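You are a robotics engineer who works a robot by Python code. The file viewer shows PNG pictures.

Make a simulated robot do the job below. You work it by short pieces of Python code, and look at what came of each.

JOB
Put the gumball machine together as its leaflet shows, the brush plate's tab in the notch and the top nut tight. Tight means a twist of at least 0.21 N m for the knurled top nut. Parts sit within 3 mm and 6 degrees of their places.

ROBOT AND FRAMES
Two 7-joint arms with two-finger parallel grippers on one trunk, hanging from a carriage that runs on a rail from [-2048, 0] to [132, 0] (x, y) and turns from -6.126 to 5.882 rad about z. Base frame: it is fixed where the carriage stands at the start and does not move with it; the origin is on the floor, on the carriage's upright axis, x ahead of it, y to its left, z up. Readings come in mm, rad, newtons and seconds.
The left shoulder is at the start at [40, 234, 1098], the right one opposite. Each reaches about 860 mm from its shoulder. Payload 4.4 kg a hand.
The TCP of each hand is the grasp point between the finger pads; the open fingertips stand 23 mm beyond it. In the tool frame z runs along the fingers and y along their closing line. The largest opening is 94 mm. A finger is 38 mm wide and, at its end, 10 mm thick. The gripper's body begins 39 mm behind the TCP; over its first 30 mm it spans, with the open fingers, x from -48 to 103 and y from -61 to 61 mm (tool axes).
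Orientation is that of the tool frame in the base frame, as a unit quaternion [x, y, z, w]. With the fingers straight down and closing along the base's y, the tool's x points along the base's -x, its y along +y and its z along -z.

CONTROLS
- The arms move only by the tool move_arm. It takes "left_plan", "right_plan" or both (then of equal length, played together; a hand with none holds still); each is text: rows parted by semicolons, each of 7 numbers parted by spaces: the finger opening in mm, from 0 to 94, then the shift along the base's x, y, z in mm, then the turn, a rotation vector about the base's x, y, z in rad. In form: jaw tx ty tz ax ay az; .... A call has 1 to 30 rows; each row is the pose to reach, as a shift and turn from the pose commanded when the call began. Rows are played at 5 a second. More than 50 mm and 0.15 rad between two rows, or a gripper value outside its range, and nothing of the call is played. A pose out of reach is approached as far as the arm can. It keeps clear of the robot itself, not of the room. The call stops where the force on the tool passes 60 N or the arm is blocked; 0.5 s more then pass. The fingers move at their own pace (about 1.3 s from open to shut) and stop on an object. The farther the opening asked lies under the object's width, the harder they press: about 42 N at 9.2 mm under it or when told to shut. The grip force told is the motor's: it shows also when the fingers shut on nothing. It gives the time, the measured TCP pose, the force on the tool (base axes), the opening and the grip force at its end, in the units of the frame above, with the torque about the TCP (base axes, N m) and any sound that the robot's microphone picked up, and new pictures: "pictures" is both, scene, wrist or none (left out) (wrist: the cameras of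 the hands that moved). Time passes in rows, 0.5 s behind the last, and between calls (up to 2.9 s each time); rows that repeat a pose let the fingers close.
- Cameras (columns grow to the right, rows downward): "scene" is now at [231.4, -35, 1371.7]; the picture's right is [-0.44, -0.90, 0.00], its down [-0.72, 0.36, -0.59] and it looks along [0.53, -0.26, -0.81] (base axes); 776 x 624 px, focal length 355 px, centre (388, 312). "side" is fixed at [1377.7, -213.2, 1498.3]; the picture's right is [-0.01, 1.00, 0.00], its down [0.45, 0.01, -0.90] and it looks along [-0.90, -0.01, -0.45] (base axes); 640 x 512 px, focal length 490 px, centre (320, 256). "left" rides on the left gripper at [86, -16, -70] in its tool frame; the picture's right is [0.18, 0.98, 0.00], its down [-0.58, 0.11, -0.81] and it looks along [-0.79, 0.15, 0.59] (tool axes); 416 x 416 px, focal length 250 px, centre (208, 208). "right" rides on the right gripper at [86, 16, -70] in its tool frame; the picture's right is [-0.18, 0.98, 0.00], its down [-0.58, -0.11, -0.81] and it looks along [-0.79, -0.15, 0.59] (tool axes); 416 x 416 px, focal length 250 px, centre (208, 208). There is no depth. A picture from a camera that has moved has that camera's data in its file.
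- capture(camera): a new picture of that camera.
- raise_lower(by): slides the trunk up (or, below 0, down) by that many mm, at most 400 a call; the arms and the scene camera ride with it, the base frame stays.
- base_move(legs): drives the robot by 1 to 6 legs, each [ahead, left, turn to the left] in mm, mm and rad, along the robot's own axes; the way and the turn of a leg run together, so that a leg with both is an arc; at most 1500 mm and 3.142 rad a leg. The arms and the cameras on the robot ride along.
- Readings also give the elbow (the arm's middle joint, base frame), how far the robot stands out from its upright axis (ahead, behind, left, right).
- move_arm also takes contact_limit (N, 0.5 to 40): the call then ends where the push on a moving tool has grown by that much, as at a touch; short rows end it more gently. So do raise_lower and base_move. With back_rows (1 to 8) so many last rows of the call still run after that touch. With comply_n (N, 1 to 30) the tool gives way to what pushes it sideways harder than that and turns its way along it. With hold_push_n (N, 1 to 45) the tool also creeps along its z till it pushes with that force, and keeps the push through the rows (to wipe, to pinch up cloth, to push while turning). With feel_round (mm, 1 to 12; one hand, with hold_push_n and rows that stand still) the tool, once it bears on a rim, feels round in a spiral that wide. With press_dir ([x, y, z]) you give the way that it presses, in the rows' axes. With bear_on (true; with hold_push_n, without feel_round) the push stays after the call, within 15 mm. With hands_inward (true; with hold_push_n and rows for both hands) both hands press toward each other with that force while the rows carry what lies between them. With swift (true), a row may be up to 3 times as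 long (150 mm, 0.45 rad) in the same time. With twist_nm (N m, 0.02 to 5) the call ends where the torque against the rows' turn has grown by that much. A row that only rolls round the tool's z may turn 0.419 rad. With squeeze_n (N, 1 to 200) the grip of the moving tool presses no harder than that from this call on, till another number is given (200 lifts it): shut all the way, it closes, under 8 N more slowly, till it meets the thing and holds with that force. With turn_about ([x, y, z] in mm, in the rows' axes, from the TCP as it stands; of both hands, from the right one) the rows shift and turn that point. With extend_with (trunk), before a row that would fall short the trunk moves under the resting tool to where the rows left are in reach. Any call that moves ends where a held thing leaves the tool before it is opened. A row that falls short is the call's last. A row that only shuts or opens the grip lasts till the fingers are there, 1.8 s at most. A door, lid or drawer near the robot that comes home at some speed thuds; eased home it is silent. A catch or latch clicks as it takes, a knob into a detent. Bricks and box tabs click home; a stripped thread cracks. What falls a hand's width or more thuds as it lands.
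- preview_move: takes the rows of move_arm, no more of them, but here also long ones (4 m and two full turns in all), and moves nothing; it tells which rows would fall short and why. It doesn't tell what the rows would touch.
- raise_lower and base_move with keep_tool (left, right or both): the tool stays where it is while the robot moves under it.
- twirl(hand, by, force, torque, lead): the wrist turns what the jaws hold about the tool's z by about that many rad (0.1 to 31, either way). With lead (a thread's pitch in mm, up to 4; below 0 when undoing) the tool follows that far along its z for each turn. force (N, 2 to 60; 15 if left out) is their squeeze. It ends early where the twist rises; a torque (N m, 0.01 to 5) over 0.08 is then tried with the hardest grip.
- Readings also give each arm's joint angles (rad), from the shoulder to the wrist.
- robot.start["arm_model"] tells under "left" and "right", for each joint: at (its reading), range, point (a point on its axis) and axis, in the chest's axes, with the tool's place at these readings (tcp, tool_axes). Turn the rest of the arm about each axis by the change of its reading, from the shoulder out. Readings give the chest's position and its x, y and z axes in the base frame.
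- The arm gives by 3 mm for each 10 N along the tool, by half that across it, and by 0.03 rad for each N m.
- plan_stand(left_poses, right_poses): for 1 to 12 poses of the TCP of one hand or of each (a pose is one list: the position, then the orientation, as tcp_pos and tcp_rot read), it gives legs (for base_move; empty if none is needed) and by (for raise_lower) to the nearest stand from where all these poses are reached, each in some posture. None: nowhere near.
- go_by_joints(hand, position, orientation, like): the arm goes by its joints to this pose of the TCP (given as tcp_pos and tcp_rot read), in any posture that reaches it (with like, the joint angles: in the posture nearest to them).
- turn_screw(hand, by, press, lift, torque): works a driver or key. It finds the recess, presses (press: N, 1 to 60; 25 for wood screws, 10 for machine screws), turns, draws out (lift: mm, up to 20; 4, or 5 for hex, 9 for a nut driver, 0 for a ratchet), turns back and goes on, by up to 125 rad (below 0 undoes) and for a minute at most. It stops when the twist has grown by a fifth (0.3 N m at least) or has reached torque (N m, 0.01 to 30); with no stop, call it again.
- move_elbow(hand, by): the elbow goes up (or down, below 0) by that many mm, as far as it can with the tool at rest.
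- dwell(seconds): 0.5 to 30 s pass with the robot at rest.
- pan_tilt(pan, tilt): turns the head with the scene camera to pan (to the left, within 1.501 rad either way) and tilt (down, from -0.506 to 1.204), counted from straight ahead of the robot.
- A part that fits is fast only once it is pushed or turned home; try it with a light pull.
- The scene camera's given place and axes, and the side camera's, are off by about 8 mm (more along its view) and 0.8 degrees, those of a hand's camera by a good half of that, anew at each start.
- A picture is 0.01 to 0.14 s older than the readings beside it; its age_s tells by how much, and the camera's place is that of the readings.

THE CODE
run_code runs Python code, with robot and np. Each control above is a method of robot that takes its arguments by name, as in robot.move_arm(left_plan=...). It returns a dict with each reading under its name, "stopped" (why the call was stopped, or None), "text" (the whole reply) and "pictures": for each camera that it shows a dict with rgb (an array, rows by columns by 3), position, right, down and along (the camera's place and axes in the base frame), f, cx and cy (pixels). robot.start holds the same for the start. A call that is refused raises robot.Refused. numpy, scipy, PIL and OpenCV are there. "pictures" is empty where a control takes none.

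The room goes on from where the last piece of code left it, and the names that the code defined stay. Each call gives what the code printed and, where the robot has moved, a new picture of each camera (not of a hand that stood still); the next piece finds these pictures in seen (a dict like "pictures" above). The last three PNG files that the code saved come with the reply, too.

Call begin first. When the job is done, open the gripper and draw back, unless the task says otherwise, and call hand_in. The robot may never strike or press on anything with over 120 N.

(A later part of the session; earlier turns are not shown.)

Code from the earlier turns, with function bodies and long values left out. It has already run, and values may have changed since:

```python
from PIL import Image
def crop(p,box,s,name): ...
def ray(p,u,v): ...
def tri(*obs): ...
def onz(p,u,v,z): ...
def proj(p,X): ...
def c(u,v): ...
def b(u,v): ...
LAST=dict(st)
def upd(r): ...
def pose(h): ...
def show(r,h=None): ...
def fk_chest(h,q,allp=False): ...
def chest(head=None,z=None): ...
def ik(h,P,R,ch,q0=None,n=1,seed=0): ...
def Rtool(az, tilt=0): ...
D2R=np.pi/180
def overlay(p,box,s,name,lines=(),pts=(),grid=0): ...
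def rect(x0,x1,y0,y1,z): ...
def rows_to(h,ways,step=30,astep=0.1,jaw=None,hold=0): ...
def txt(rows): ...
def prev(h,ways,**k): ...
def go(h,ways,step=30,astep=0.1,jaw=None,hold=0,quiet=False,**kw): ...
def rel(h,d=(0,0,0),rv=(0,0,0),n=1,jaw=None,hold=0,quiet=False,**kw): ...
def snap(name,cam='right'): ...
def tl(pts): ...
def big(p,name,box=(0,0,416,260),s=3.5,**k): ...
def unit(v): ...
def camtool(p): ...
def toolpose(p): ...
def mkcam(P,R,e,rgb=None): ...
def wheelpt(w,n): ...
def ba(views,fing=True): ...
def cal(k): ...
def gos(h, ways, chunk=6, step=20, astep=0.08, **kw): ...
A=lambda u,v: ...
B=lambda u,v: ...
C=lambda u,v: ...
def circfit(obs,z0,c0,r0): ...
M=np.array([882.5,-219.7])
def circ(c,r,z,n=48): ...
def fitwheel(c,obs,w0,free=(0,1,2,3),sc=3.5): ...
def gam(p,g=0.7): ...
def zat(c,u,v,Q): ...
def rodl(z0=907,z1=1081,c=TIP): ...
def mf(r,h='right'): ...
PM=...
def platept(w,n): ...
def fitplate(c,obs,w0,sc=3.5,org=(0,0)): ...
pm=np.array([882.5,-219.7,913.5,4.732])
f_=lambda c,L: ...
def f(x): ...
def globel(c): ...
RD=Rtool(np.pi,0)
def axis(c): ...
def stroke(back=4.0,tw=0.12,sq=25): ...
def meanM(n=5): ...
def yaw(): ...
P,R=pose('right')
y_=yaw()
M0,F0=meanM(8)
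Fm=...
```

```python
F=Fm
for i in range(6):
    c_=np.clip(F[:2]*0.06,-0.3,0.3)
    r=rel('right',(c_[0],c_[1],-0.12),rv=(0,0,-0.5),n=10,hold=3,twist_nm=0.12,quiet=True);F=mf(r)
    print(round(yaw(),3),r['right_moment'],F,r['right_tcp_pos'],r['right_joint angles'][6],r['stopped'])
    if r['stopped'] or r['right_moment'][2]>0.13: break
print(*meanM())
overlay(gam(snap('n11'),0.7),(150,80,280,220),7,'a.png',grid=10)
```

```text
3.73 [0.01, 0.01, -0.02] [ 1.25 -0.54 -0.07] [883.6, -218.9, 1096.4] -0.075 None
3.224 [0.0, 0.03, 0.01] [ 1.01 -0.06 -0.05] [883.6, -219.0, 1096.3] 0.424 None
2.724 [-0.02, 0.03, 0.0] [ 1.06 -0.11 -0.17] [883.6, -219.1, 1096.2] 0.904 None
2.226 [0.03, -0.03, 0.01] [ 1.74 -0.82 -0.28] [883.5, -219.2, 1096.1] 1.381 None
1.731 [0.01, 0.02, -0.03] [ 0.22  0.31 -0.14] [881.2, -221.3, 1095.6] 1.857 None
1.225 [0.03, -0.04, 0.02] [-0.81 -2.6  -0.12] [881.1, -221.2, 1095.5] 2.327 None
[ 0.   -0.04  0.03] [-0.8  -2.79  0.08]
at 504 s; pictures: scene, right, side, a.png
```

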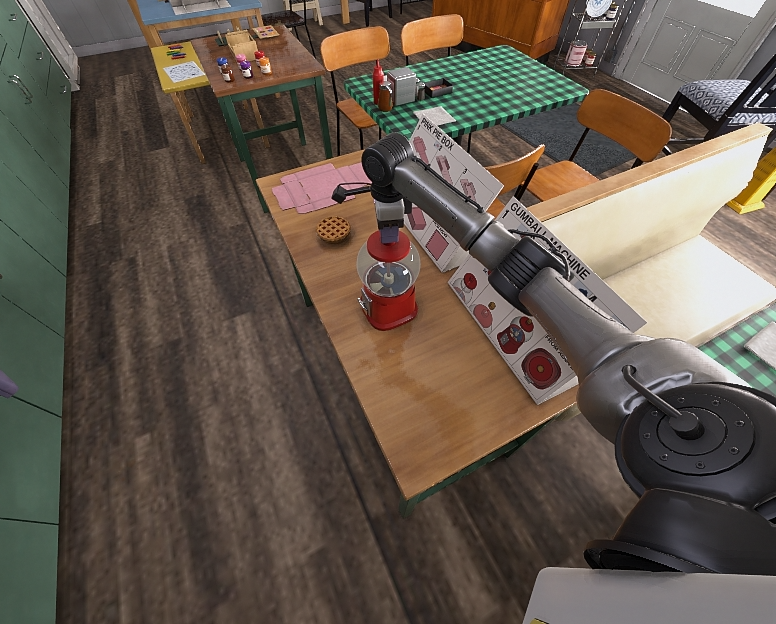

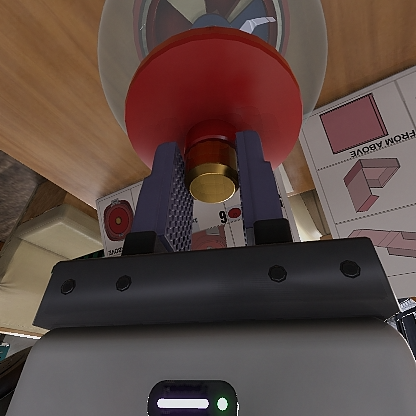

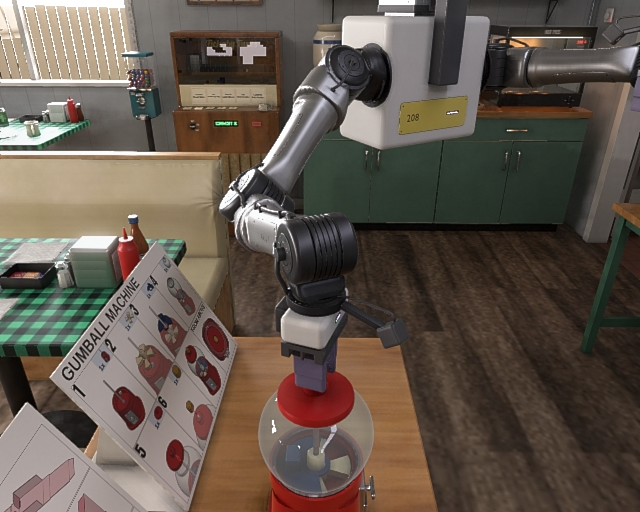

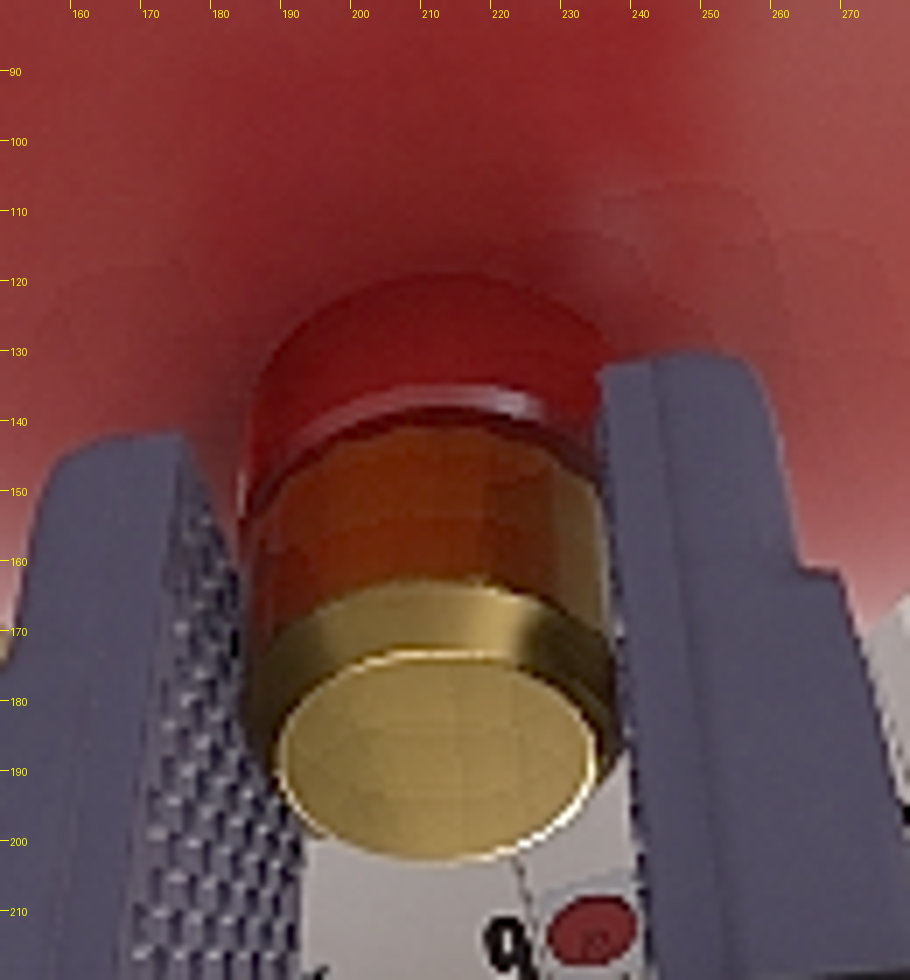

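```python
def stroke2(back=3.6):
    rel('right',jaw=37,hold=3,quiet=True)
    for i in range(2): rel('right',(0,0,0.4),rv=(0,0,back/2),n=8,hold=1,quiet=True)
    r=rel('right',jaw=0,hold=6,squeeze_n=42,quiet=True);F=mf(r);print('grip',r['right_tcp_pos'],r['right_finger_gap'],r['right_finger_force'],F,r['right_elbow'])
    for i in range(int(round(back/0.4))):
        c_=np.clip(F[:2]*0.06,-0.3,0.3)
        r=rel('right',(c_[0],c_[1],-0.09),rv=(0,0,-0.4),n=10,hold=3,twist_nm=0.12,quiet=True);F=mf(r)
        print(round(yaw(),3),r['right_moment'],F,r['right_tcp_pos'],r['right_joint angles'][6],r['stopped'])
        if r['stopped'] or r['right_moment'][2]>0.13: return True
    return False
done=stroke2()
print(*meanM())
overlay(gam(snap('n12'),0.7),(150,80,280,220),7,'a.png',grid=10)
```

```text
grip [882.5, -220.3, 1097.0] 26.8 42.4 [0.23 0.13 0.05] [586.0, -365.1, 1243.8]
4.429 [0.07, 0.0, -0.01] [-1.46 -2.38 -0.2 ] [882.1, -220.3, 1096.9] -0.754 None
4.024 [-0.01, -0.08, 0.04] [-5.67 -1.82  1.42] [882.1, -219.7, 1096.7] -0.361 None
3.633 [0.0, -0.07, 0.04] [-4.03 -1.48  0.05] [881.9, -219.4, 1096.7] 0.019 None
3.232 [-0.04, -0.01, 0.03] [-2.28  2.13 -0.05] [881.3, -220.6, 1096.6] 0.419 None
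2.828 [-0.08, 0.01, 0.03] [-4.02  0.59  1.65] [881.4, -220.2, 1096.5] 0.806 None
2.427 [-0.02, -0.01, 0.02] [-1.18  3.37  0.76] [881.0, -219.2, 1096.7] 1.192 None
2.024 [0.03, -0.07, -0.02] [-1.08  3.59  0.  ] [881.4, -219.0, 1096.6] 1.583 None
1.627 [0.0, 0.09, 0.03] [ 1.19  3.02 -0.14] [882.0, -219.2, 1096.4] 1.958 None
1.227 [0.0, 0.07, -0.04] [1.72 2.72 0.01] [882.4, -219.3, 1096.3] 2.33 None
[-0.02  0.07  0.01] [ 1.83  2.67 -0.03]
at 539 s; pictures: scene, side, a.png
```

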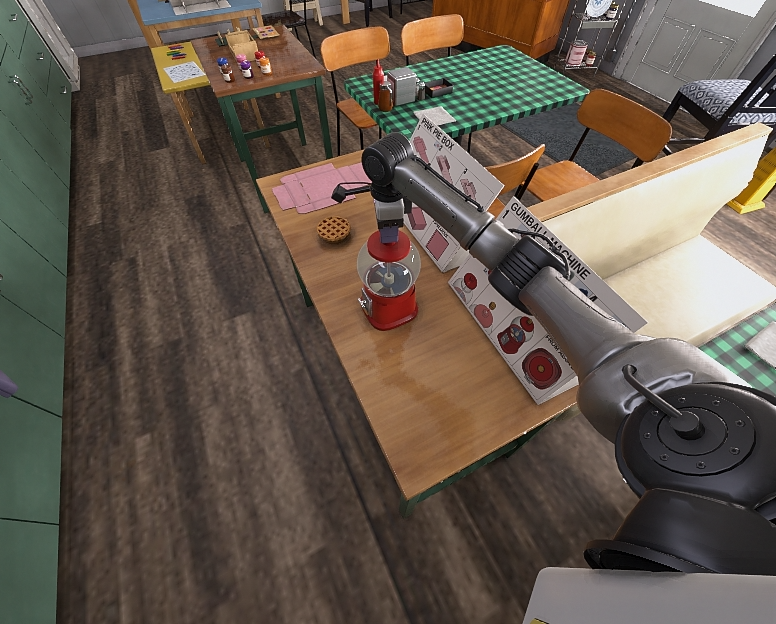

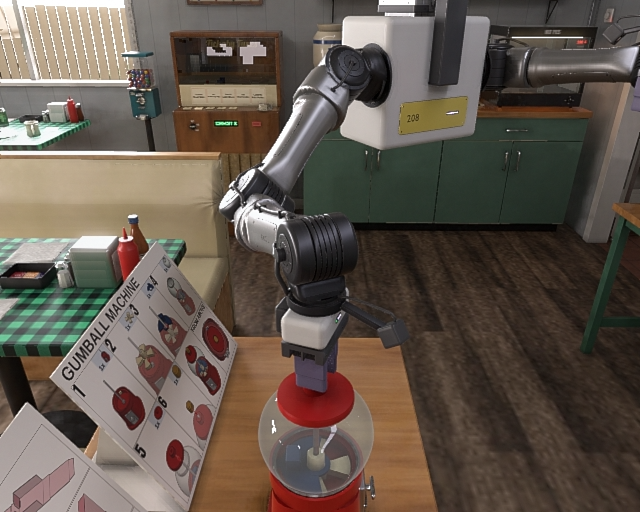

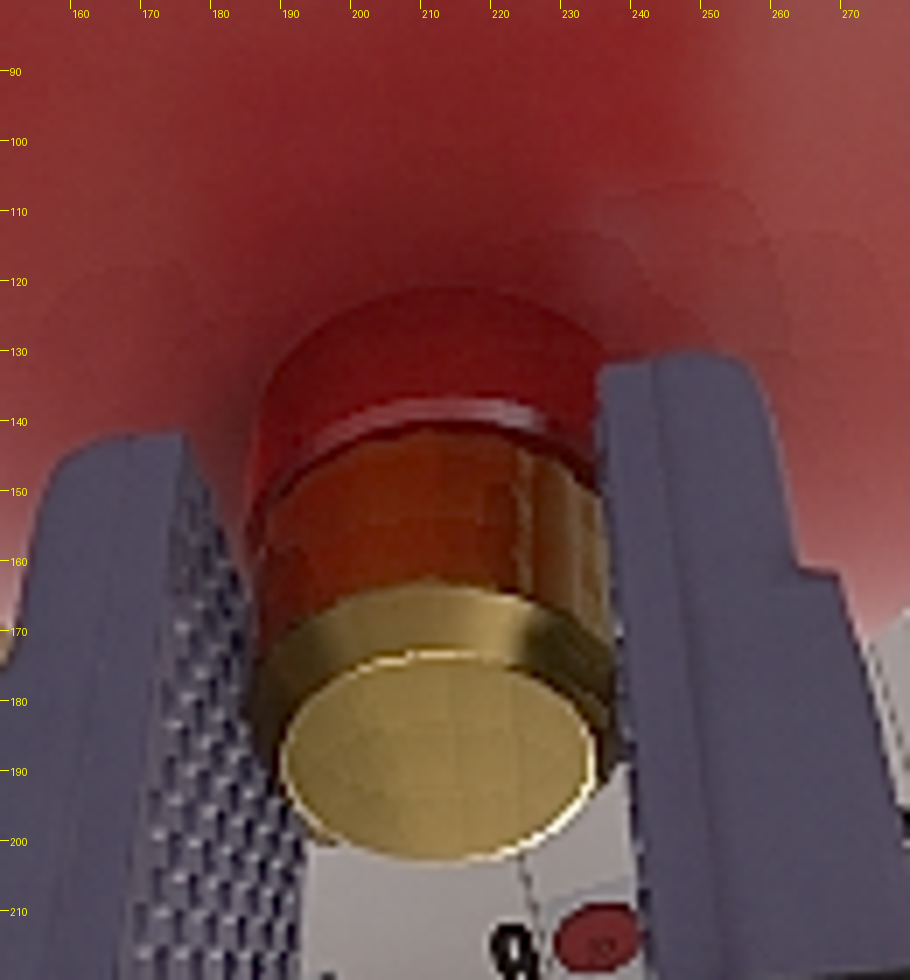

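```python
done=stroke2()
print(*meanM())
overlay(gam(snap('n13'),0.7),(150,80,280,220),7,'a.png',grid=10)
```

```text
grip [883.2, -220.8, 1097.3] 26.5 41.9 [2.57 0.12 0.14] [589.4, -364.6, 1244.4]
4.426 [0.0, 0.02, 0.03] [ 3.46 -0.26 -0.13] [883.1, -220.8, 1097.2] -0.75 None
4.026 [0.04, 0.06, -0.01] [-0.12 -0.74  0.16] [883.2, -220.8, 1097.1] -0.361 None
3.622 [-0.04, -0.02, 0.03] [0.2  0.34 0.09] [883.2, -220.8, 1097.0] 0.035 None
3.226 [0.02, 0.02, 0.02] [ 3.32 -1.04  0.02] [883.1, -220.7, 1096.9] 0.421 None
2.83 [0.02, -0.02, 0.03] [-0.28  0.01  0.26] [883.1, -220.7, 1096.9] 0.808 None
2.429 [0.02, -0.02, 0.0] [-0.2  -0.05 -0.24] [883.2, -220.7, 1096.8] 1.196 None
2.024 [0.01, -0.01, 0.05] [ 0.03 -0.29  0.19] [880.8, -220.4, 1096.2] 1.578 None
1.627 [0.0, 0.03, -0.05] [ 0.04 -0.18  0.42] [880.8, -220.4, 1096.1] 1.951 None
1.294 [0.04, 0.15, -0.02] [ 0.9 -1.   0.3] [880.8, -220.4, 1096.1] 2.272 stopped in row 9 (right hand): the torque grew by the amount asked; the commanded pose is now the measured one
[-0.03 -0.04  0.  ] [-0.19  0.01  0.1 ]
at 574 s; pictures: scene, right, side, a.png
```

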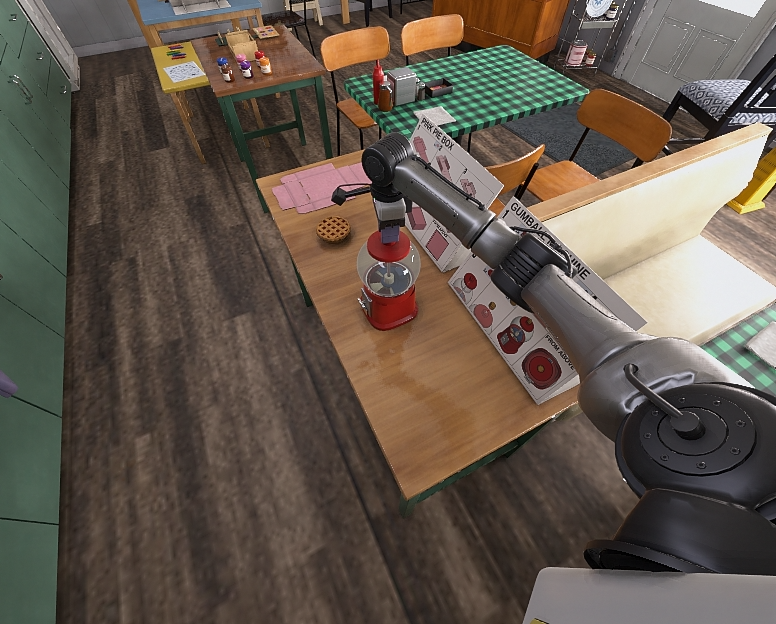

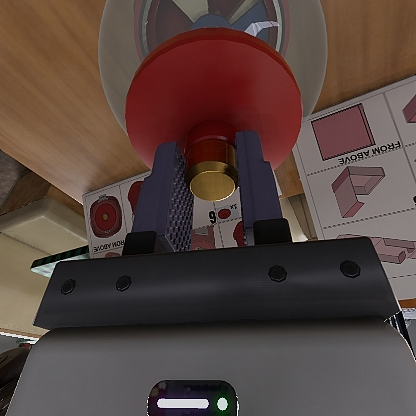

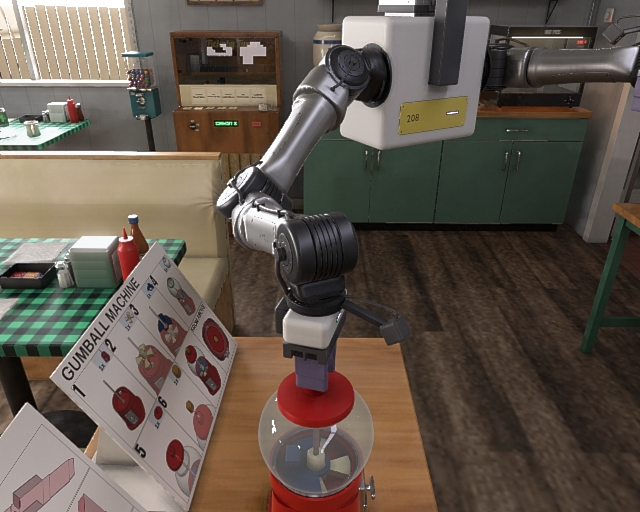

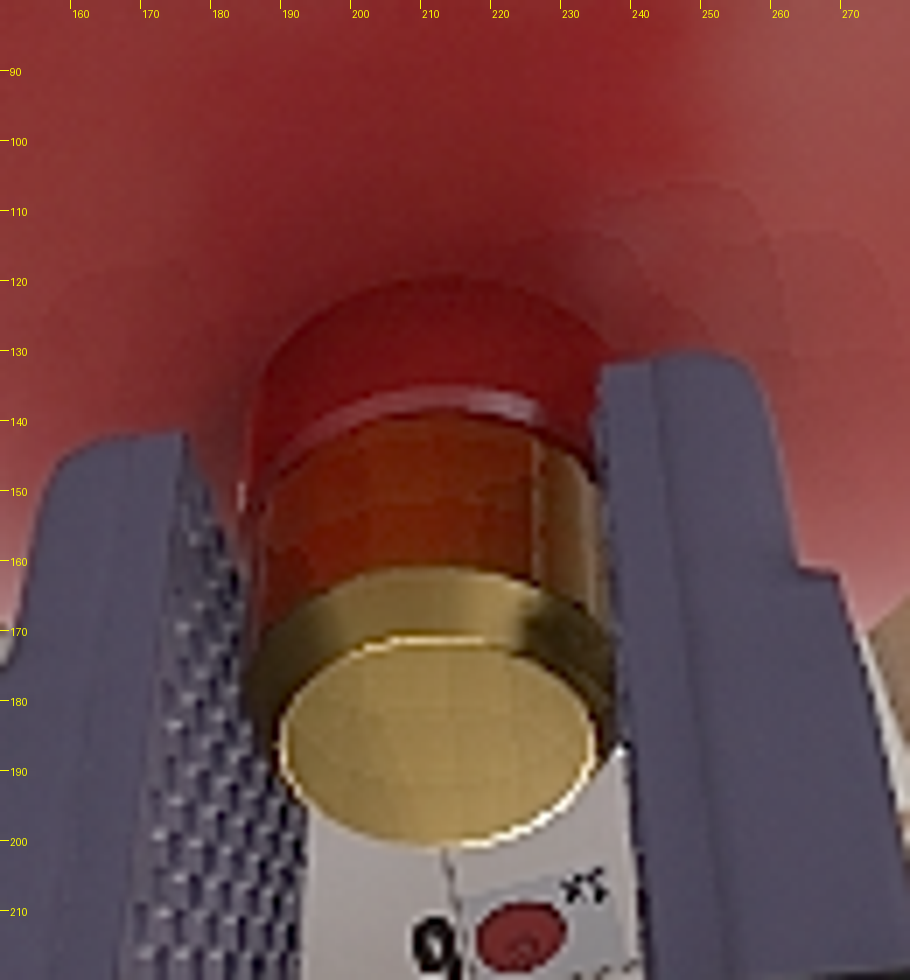

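```python
rel('right',jaw=37,hold=3,quiet=True)
rel('right',rv=(0,0,1.2),n=6,hold=1,quiet=True);rel('right',rv=(0,0,1.2),n=6,hold=1,quiet=True)
M0,F0=meanM(10);print('free',np.round(M0,3),F0)
side0=snap('s0','side')
r=rel('right',jaw=0,hold=6,squeeze_n=42);print(*meanM())
for i in range(25):
    r=rel('right',rv=(0,0,-0.04),n=3,hold=1,quiet=True);Mm,Fm=meanM(4)
    print(round(yaw(),3),np.round(Mm-M0,3),Fm,r['right_tcp_pos'],r['stopped'],[k for k in r if 'sound' in k])
    if Mm[2]-M0[2]>0.16: break
side1=snap('s1','side')
a=overlay(side0,(250,350,400,512),4,None);b_=overlay(side1,(250,350,400,512),4,None)
im=Image.new('RGB',(1200,648));im.paste(a,(0,0));im.paste(b_,(600,0));im.save('a.png')
```

```text
free [-0.    0.01 -0.  ] [-0.01 -0.06 -0.07]
stopped: None t 585.6
right [880.6, -220.5, 1096.6] [-0.273, 0.962, -0.001, 0.003] F [0.5, -0.2, 0.2] M [-0.02, 0.03, 0.01] gap 27.0 42.3 
   q [0.766, 1.016, -0.546, 1.223, 1.098, -1.695, -0.037] elbow [584.8, -358.6, 1232.0]
[0.01 0.01 0.  ] [ 0.3  -0.32  0.11]
3.657 [-0.01  0.    0.1 ] [-1.24 -0.2   2.79] [880.6, -220.5, 1096.6] None []
3.618 [0.03 0.04 0.09] [-0.9  -0.21  2.75] [880.6, -220.5, 1096.6] None []
3.577 [0.01 0.01 0.15] [-0.97 -0.07  2.91] [880.6, -220.5, 1096.6] None []
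3.54 [ 0.01 -0.02  0.11] [0.19 0.06 0.06] [880.6, -220.5, 1096.6] None []
3.496 [-0.01 -0.    0.13] [-0.84  0.36  2.63] [880.6, -220.5, 1096.6] None []
3.459 [ 0.   -0.01  0.15] [-0.79  0.05  2.64] [880.6, -220.5, 1096.6] None []
3.419 [-0.01 -0.01  0.14] [-0.7   0.29  2.74] [880.7, -220.5, 1096.6] None []
3.382 [0.01 0.02 0.17] [ 0.13 -0.1   0.07] [880.7, -220.5, 1096.6] None []
at 611 s; pictures: scene, right, side, a.png
```

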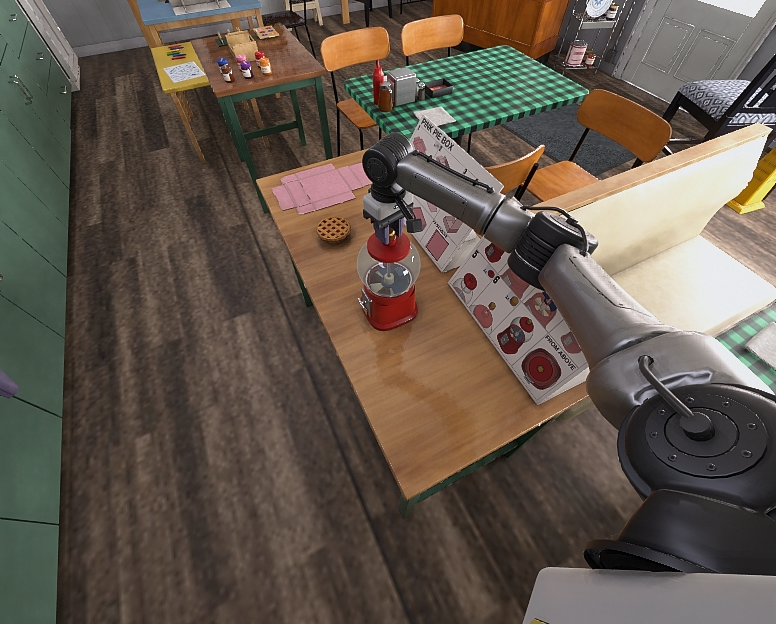

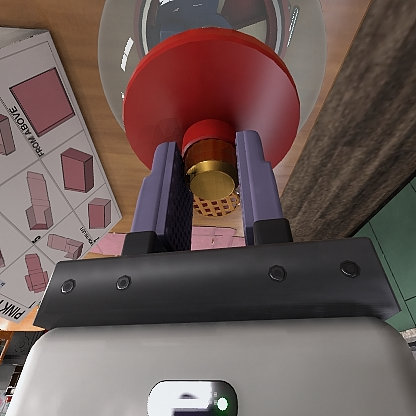

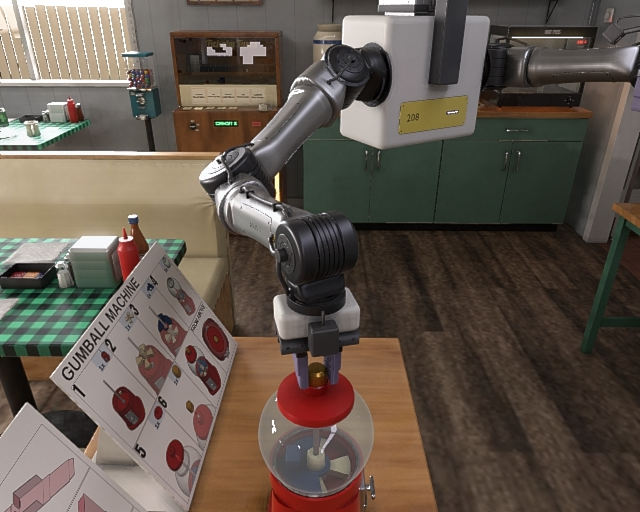

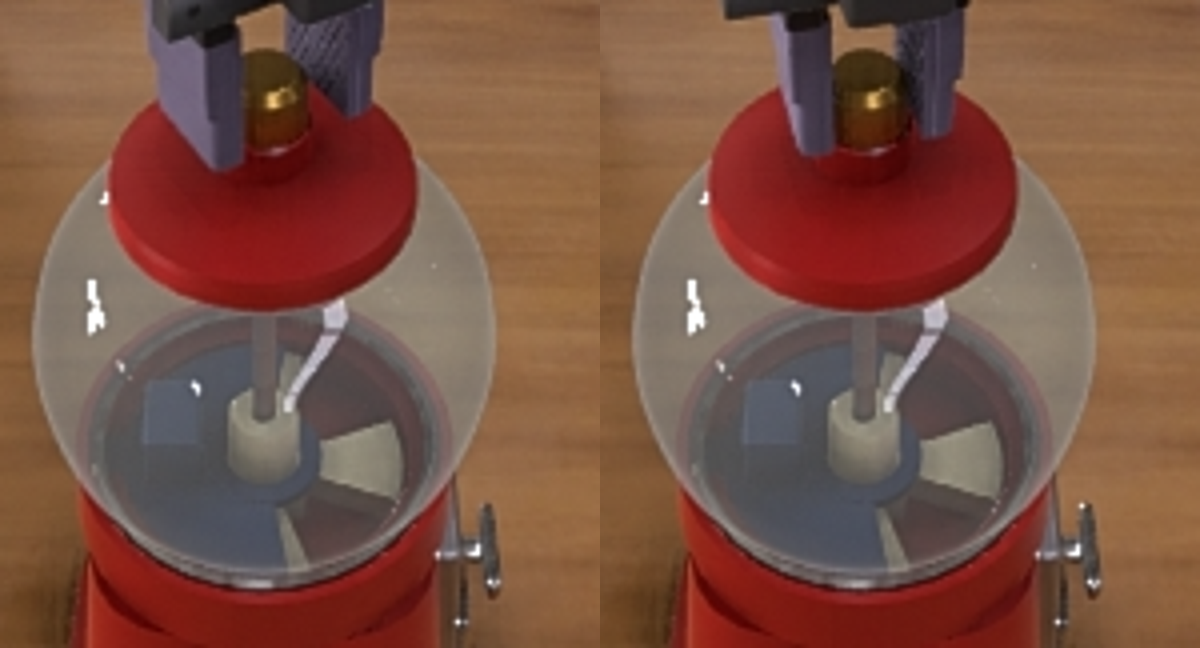

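```python
hist=[]
for i in range(20):
    r=rel('right',rv=(0,0,-0.04),n=3,hold=1,quiet=True);Mm,Fm=meanM(6);hist.append(Mm[2]-M0[2])
    print(round(yaw(),3),np.round((Mm-M0)*1000),Fm,r['stopped'],[k for k in r if 'sound' in k])
    if len(hist)>1 and np.mean(hist[-2:])>0.28: break
    if len(hist)>6 and np.mean(hist[-2:])<np.mean(hist[-7:-5])+0.005: print('flat');break
side1=snap('s1','side')
a=overlay(side0,(250,350,400,512),4,None);b_=overlay(side1,(250,350,400,512),4,None)
im=Image.new('RGB',(1200,648));im.paste(a,(0,0));im.paste(b_,(600,0));im.save('a.png')
```

```text
3.34 [ 17. -20. 151.] [ 0.09 -0.19  0.19] None []
3.296 [  4. -15. 169.] [ 0.11 -0.    0.15] None []
3.258 [ 15.  20. 171.] [-0.76  0.11  2.37] None []
3.218 [  7.  -1. 173.] [0.03 0.06 0.1 ] None []
3.18 [-20.   0. 203.] [ 0.08 -0.08  0.24] None []
3.14 [ 15.   0. 229.] [-0.9  -0.05  2.77] None []
3.102 [ -5. -15. 168.] [ 0.33 -0.   -0.06] None []
3.056 [  9. -13. 174.] [-0.24 -0.02  0.11] None []
flat
at 643 s; pictures: scene, right, side, a.png
```

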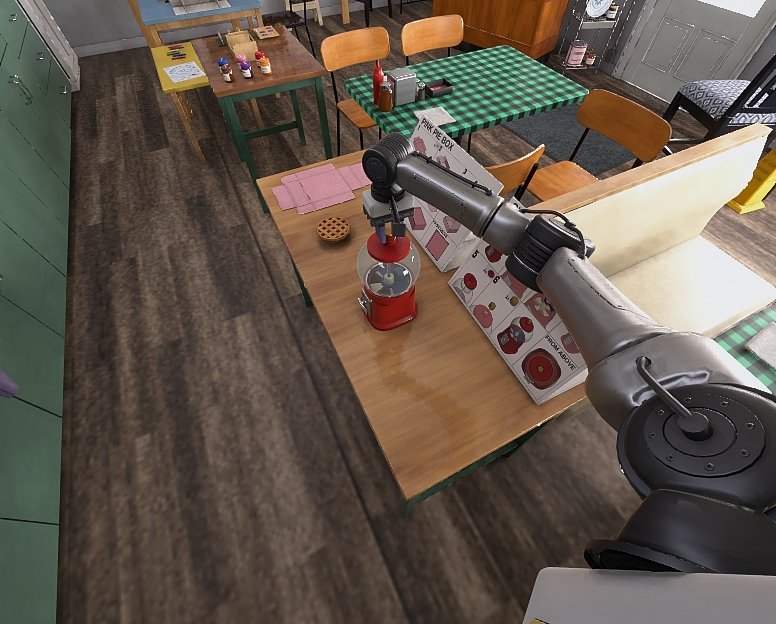

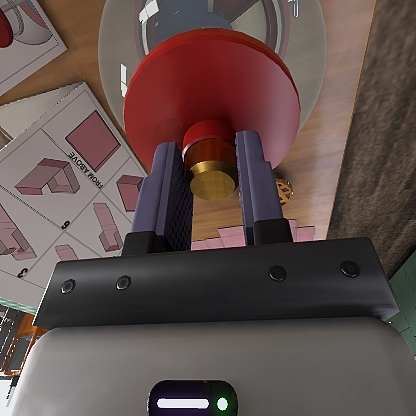

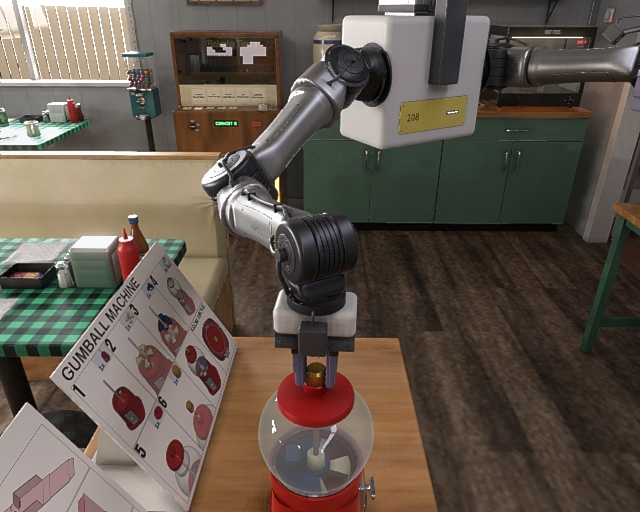

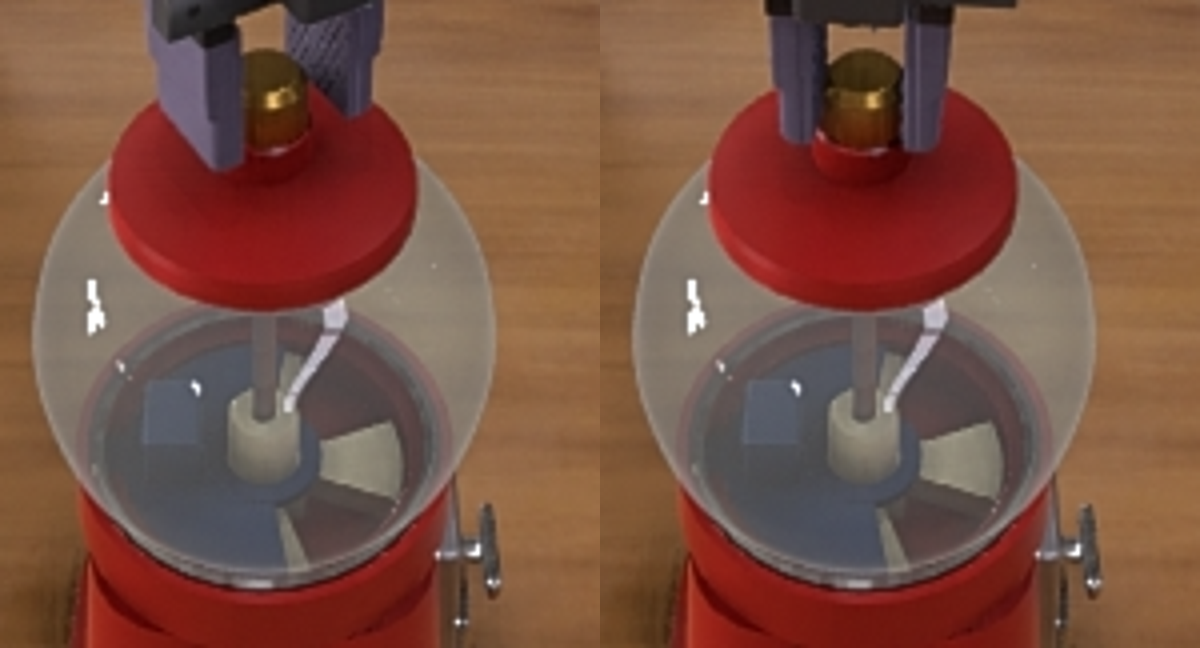

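```python
pa=snap('k1')
for i in range(8):
    r=rel('right',rv=(0,0,-0.05),n=8,hold=0,quiet=True);m_=r['right_moment'][2];Mm,Fm=meanM(6);hist.append(Mm[2]-M0[2])
    print(round(yaw(),3),m_,np.round((Mm-M0)*1000),Fm,r['right_finger_gap'],r['stopped'],[k for k in r if 'sound' in k])
    if np.mean(hist[-2:])>0.28: break
pb=snap('k2')
a=overlay(gam(pa,0.55),(175,125,250,205),9,None);b_=overlay(gam(pb,0.55),(175,125,250,205),9,None)
im=Image.new('RGB',(1350,720));im.paste(a,(0,0));im.paste(b_,(675,0));im.save('b.png')
side1=snap('s1','side')
a=overlay(side0,(250,350,400,512),4,None);b_=overlay(side1,(250,350,400,512),4,None)
im=Image.new('RGB',(1200,648));im.paste(a,(0,0));im.paste(b_,(600,0));im.save('a.png')
```

```text
3.01 0.27 [ 17. -23. 179.] [-0.   -0.06 -0.02] 27.0 None []
2.957 0.19 [-36.  -1. 131.] [-0.58  0.1   2.7 ] 27.1 None []
2.905 0.14 [ 75. -38.  64.] [ 2.21 -1.48  1.67] 26.9 None []
2.859 0.25 [ 35.  25. 156.] [ 0.05 -0.11  0.04] 26.8 None []
2.81 0.34 [  4.  -5. 203.] [ 0.2  -0.05 -0.08] 26.8 None []
2.761 0.37 [ 12. -41. 226.] [-0.05 -0.17 -0.02] 26.8 None []
2.712 0.4 [-20.  24. 241.] [-1.06  0.24  2.76] 26.8 None []
2.661 0.4 [-33. -23. 234.] [ 0.3  -0.1   0.02] 26.8 None []
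at 681 s; pictures: scene, right, side, b.png, a.png
```

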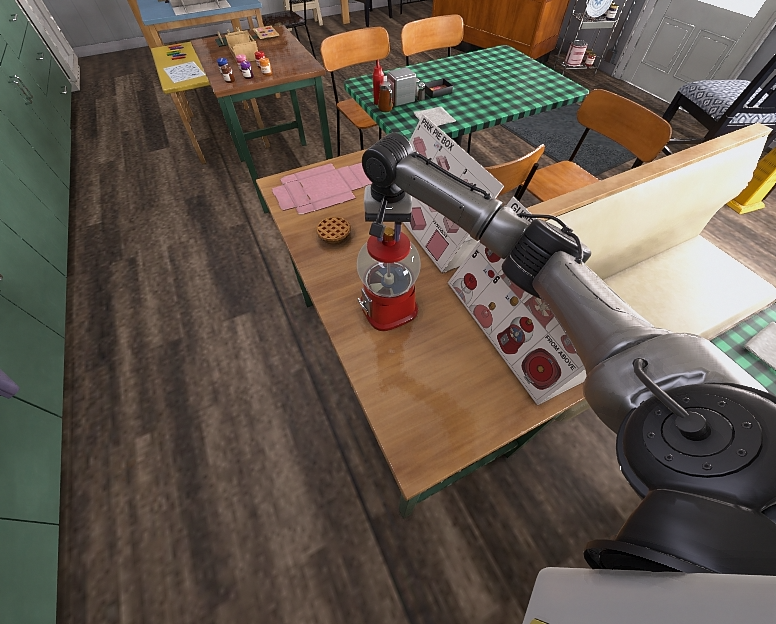

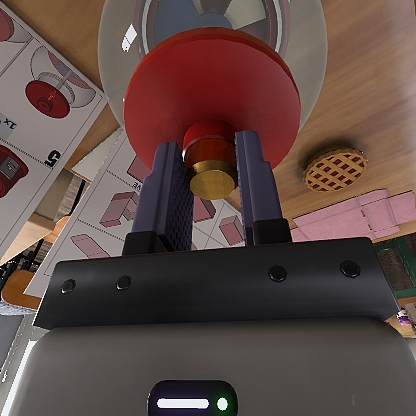

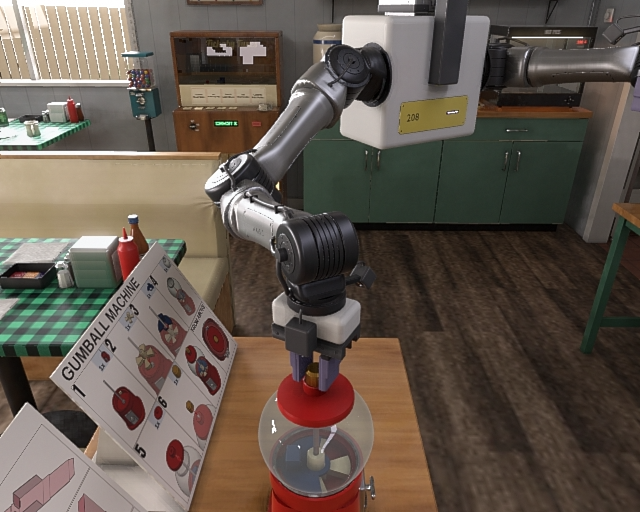

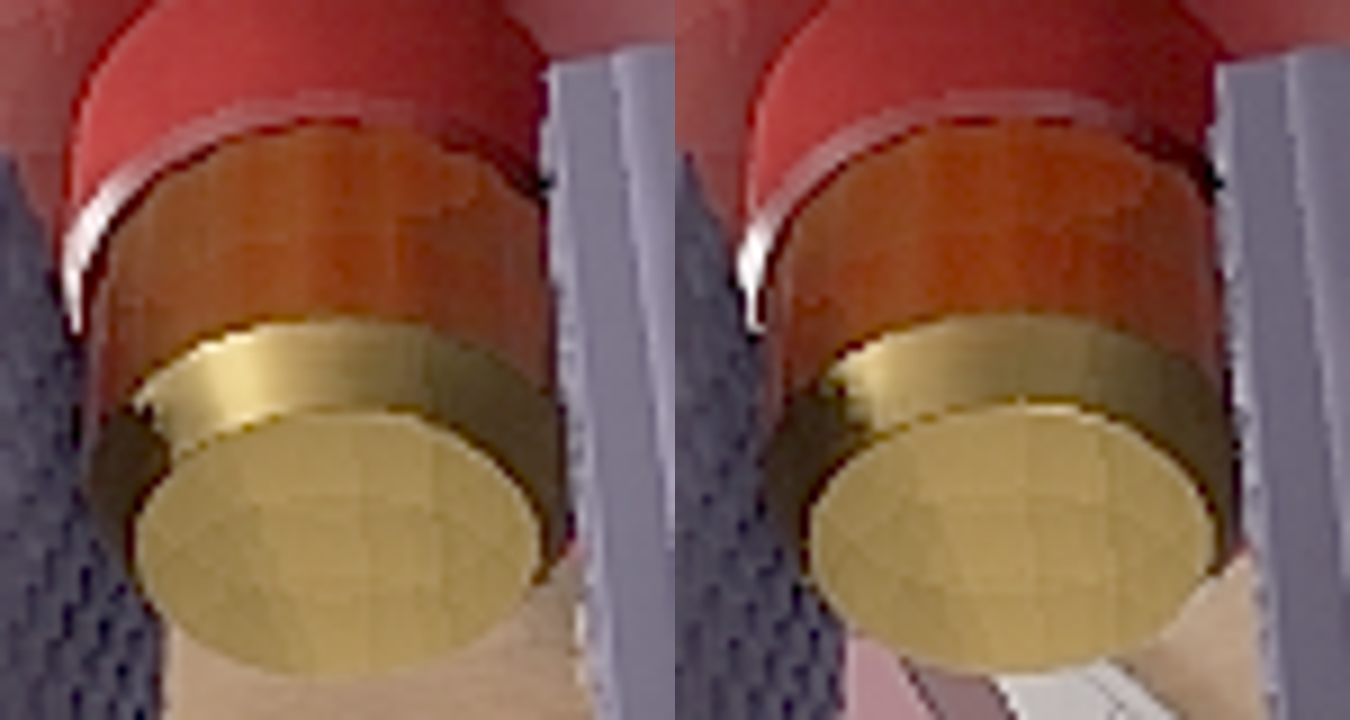

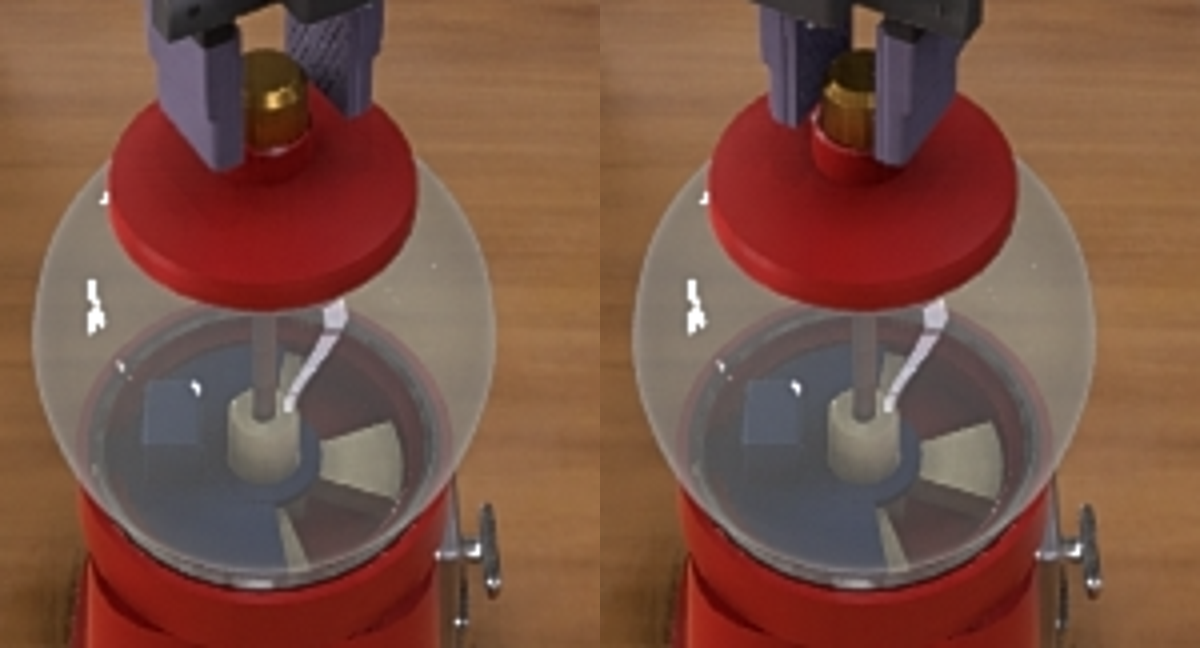

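```python
print(list(LAST.keys()))
r=rel('right',jaw=50,hold=5)
r=rel('right',(0,0,60),n=12,contact_limit=4)
gos('right',[((790,-219,1150),RD),((765,-219,1085),Rtool(np.pi,38*D2R))],jaw=94)
snap('f1');f1=cal('f1')
overlay(gam(f1,0.8),(110,0,330,230),5,'a.png',lines=[(circ(M,49.5,1037.5),'lime')])
gos('right',[((760,-215,1060),Rtool(np.pi,15*D2R)),((750,-215,1010),Rtool(np.pi,15*D2R))])
snap('f2');f2=cal('f2')
overlay(gam(f2,0.7),(110,60,330,250),5.5,'b.png',pts=[(platept(pm,k),'cyan') for k in PM],lines=[(circ(M,66.7,922.6),'lime')])
overlay(snap('s','side'),(240,340,400,512),6,'c.png',grid=10)
```

```text
['stopped', 'text', 'time', 'left_tcp_pos', 'left_tcp_rot', 'left_wrist_force', 'left_moment', 'left_finger_gap', 'left_finger_force', 'left_joint angles', 'left_elbow', 'right_tcp_pos', 'right_tcp_rot', 'right_wrist_force', 'right_moment', 'right_finger_gap', 'right_finger_force', 'right_joint angles', 'right_elbow', 'trunk travel left (down, up)', 'robot x, y, heading', 'stands out', 'chest position', 'chest axes', 'head pan, tilt', 'pictures', 'arm_model', "right joints allow a turn about the tool's z of", 'taken', 'left_mean force', 'right_mean force', 'stopped in row 18 (right hand)', 'stopped in row 11 (right hand)', 'stopped in row 16 (right hand)', 'stopped in row 9 (right hand)', 'stopped in row 19 (right hand)', 'stopped in row 4 (right hand)']
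stopped: None t 683.1
right [881.0, -220.6, 1096.4] [0.239, 0.971, -0.001, 0.002] F [0.0, 0.1, 0.1] M [0.03, 0.0, -0.01] gap 49.5 0.0 
   q [0.723, 0.967, -0.428, 1.22, 1.011, -1.747, 0.969] elbow [585.8, -347.6, 1220.9]
stopped: None t 685.9
right [881.9, -219.6, 1157.0] [0.239, 0.971, -0.001, 0.002] F [0.5, 0.0, -1.0] M [0.01, 0.0, -0.04] gap 49.5 0.0 
   q [0.82, 1.005, -0.443, 1.267, 1.051, -1.857, 0.997] elbow [593.5, -350.2, 1242.0]
stopped: None t 691.4
right [765.4, -218.9, 1085.2] [0.001, 0.946, 0.002, 0.324] F [-0.2, 0.5, 0.2] M [-0.02, 0.0, 0.04] gap 94.2 0.0 
   q [0.035, 1.489, -0.447, 2.065, 0.602, -1.035, 1.405] elbow [502.5, -480.3, 1320.5]
stopped: None t 694.0
right [749.9, -213.8, 1007.9] [0.002, 0.991, -0.001, 0.134] F [0.4, 0.3, -0.1] M [0.03, 0.01, 0.01] gap 94.2 0.1 
   q [0.148, 1.283, -0.496, 1.857, 0.951, -1.199, 1.051] elbow [505.2, -458.9, 1250.6]
at 694 s; pictures: scene, right, side, a.png, b.png, c.png
```

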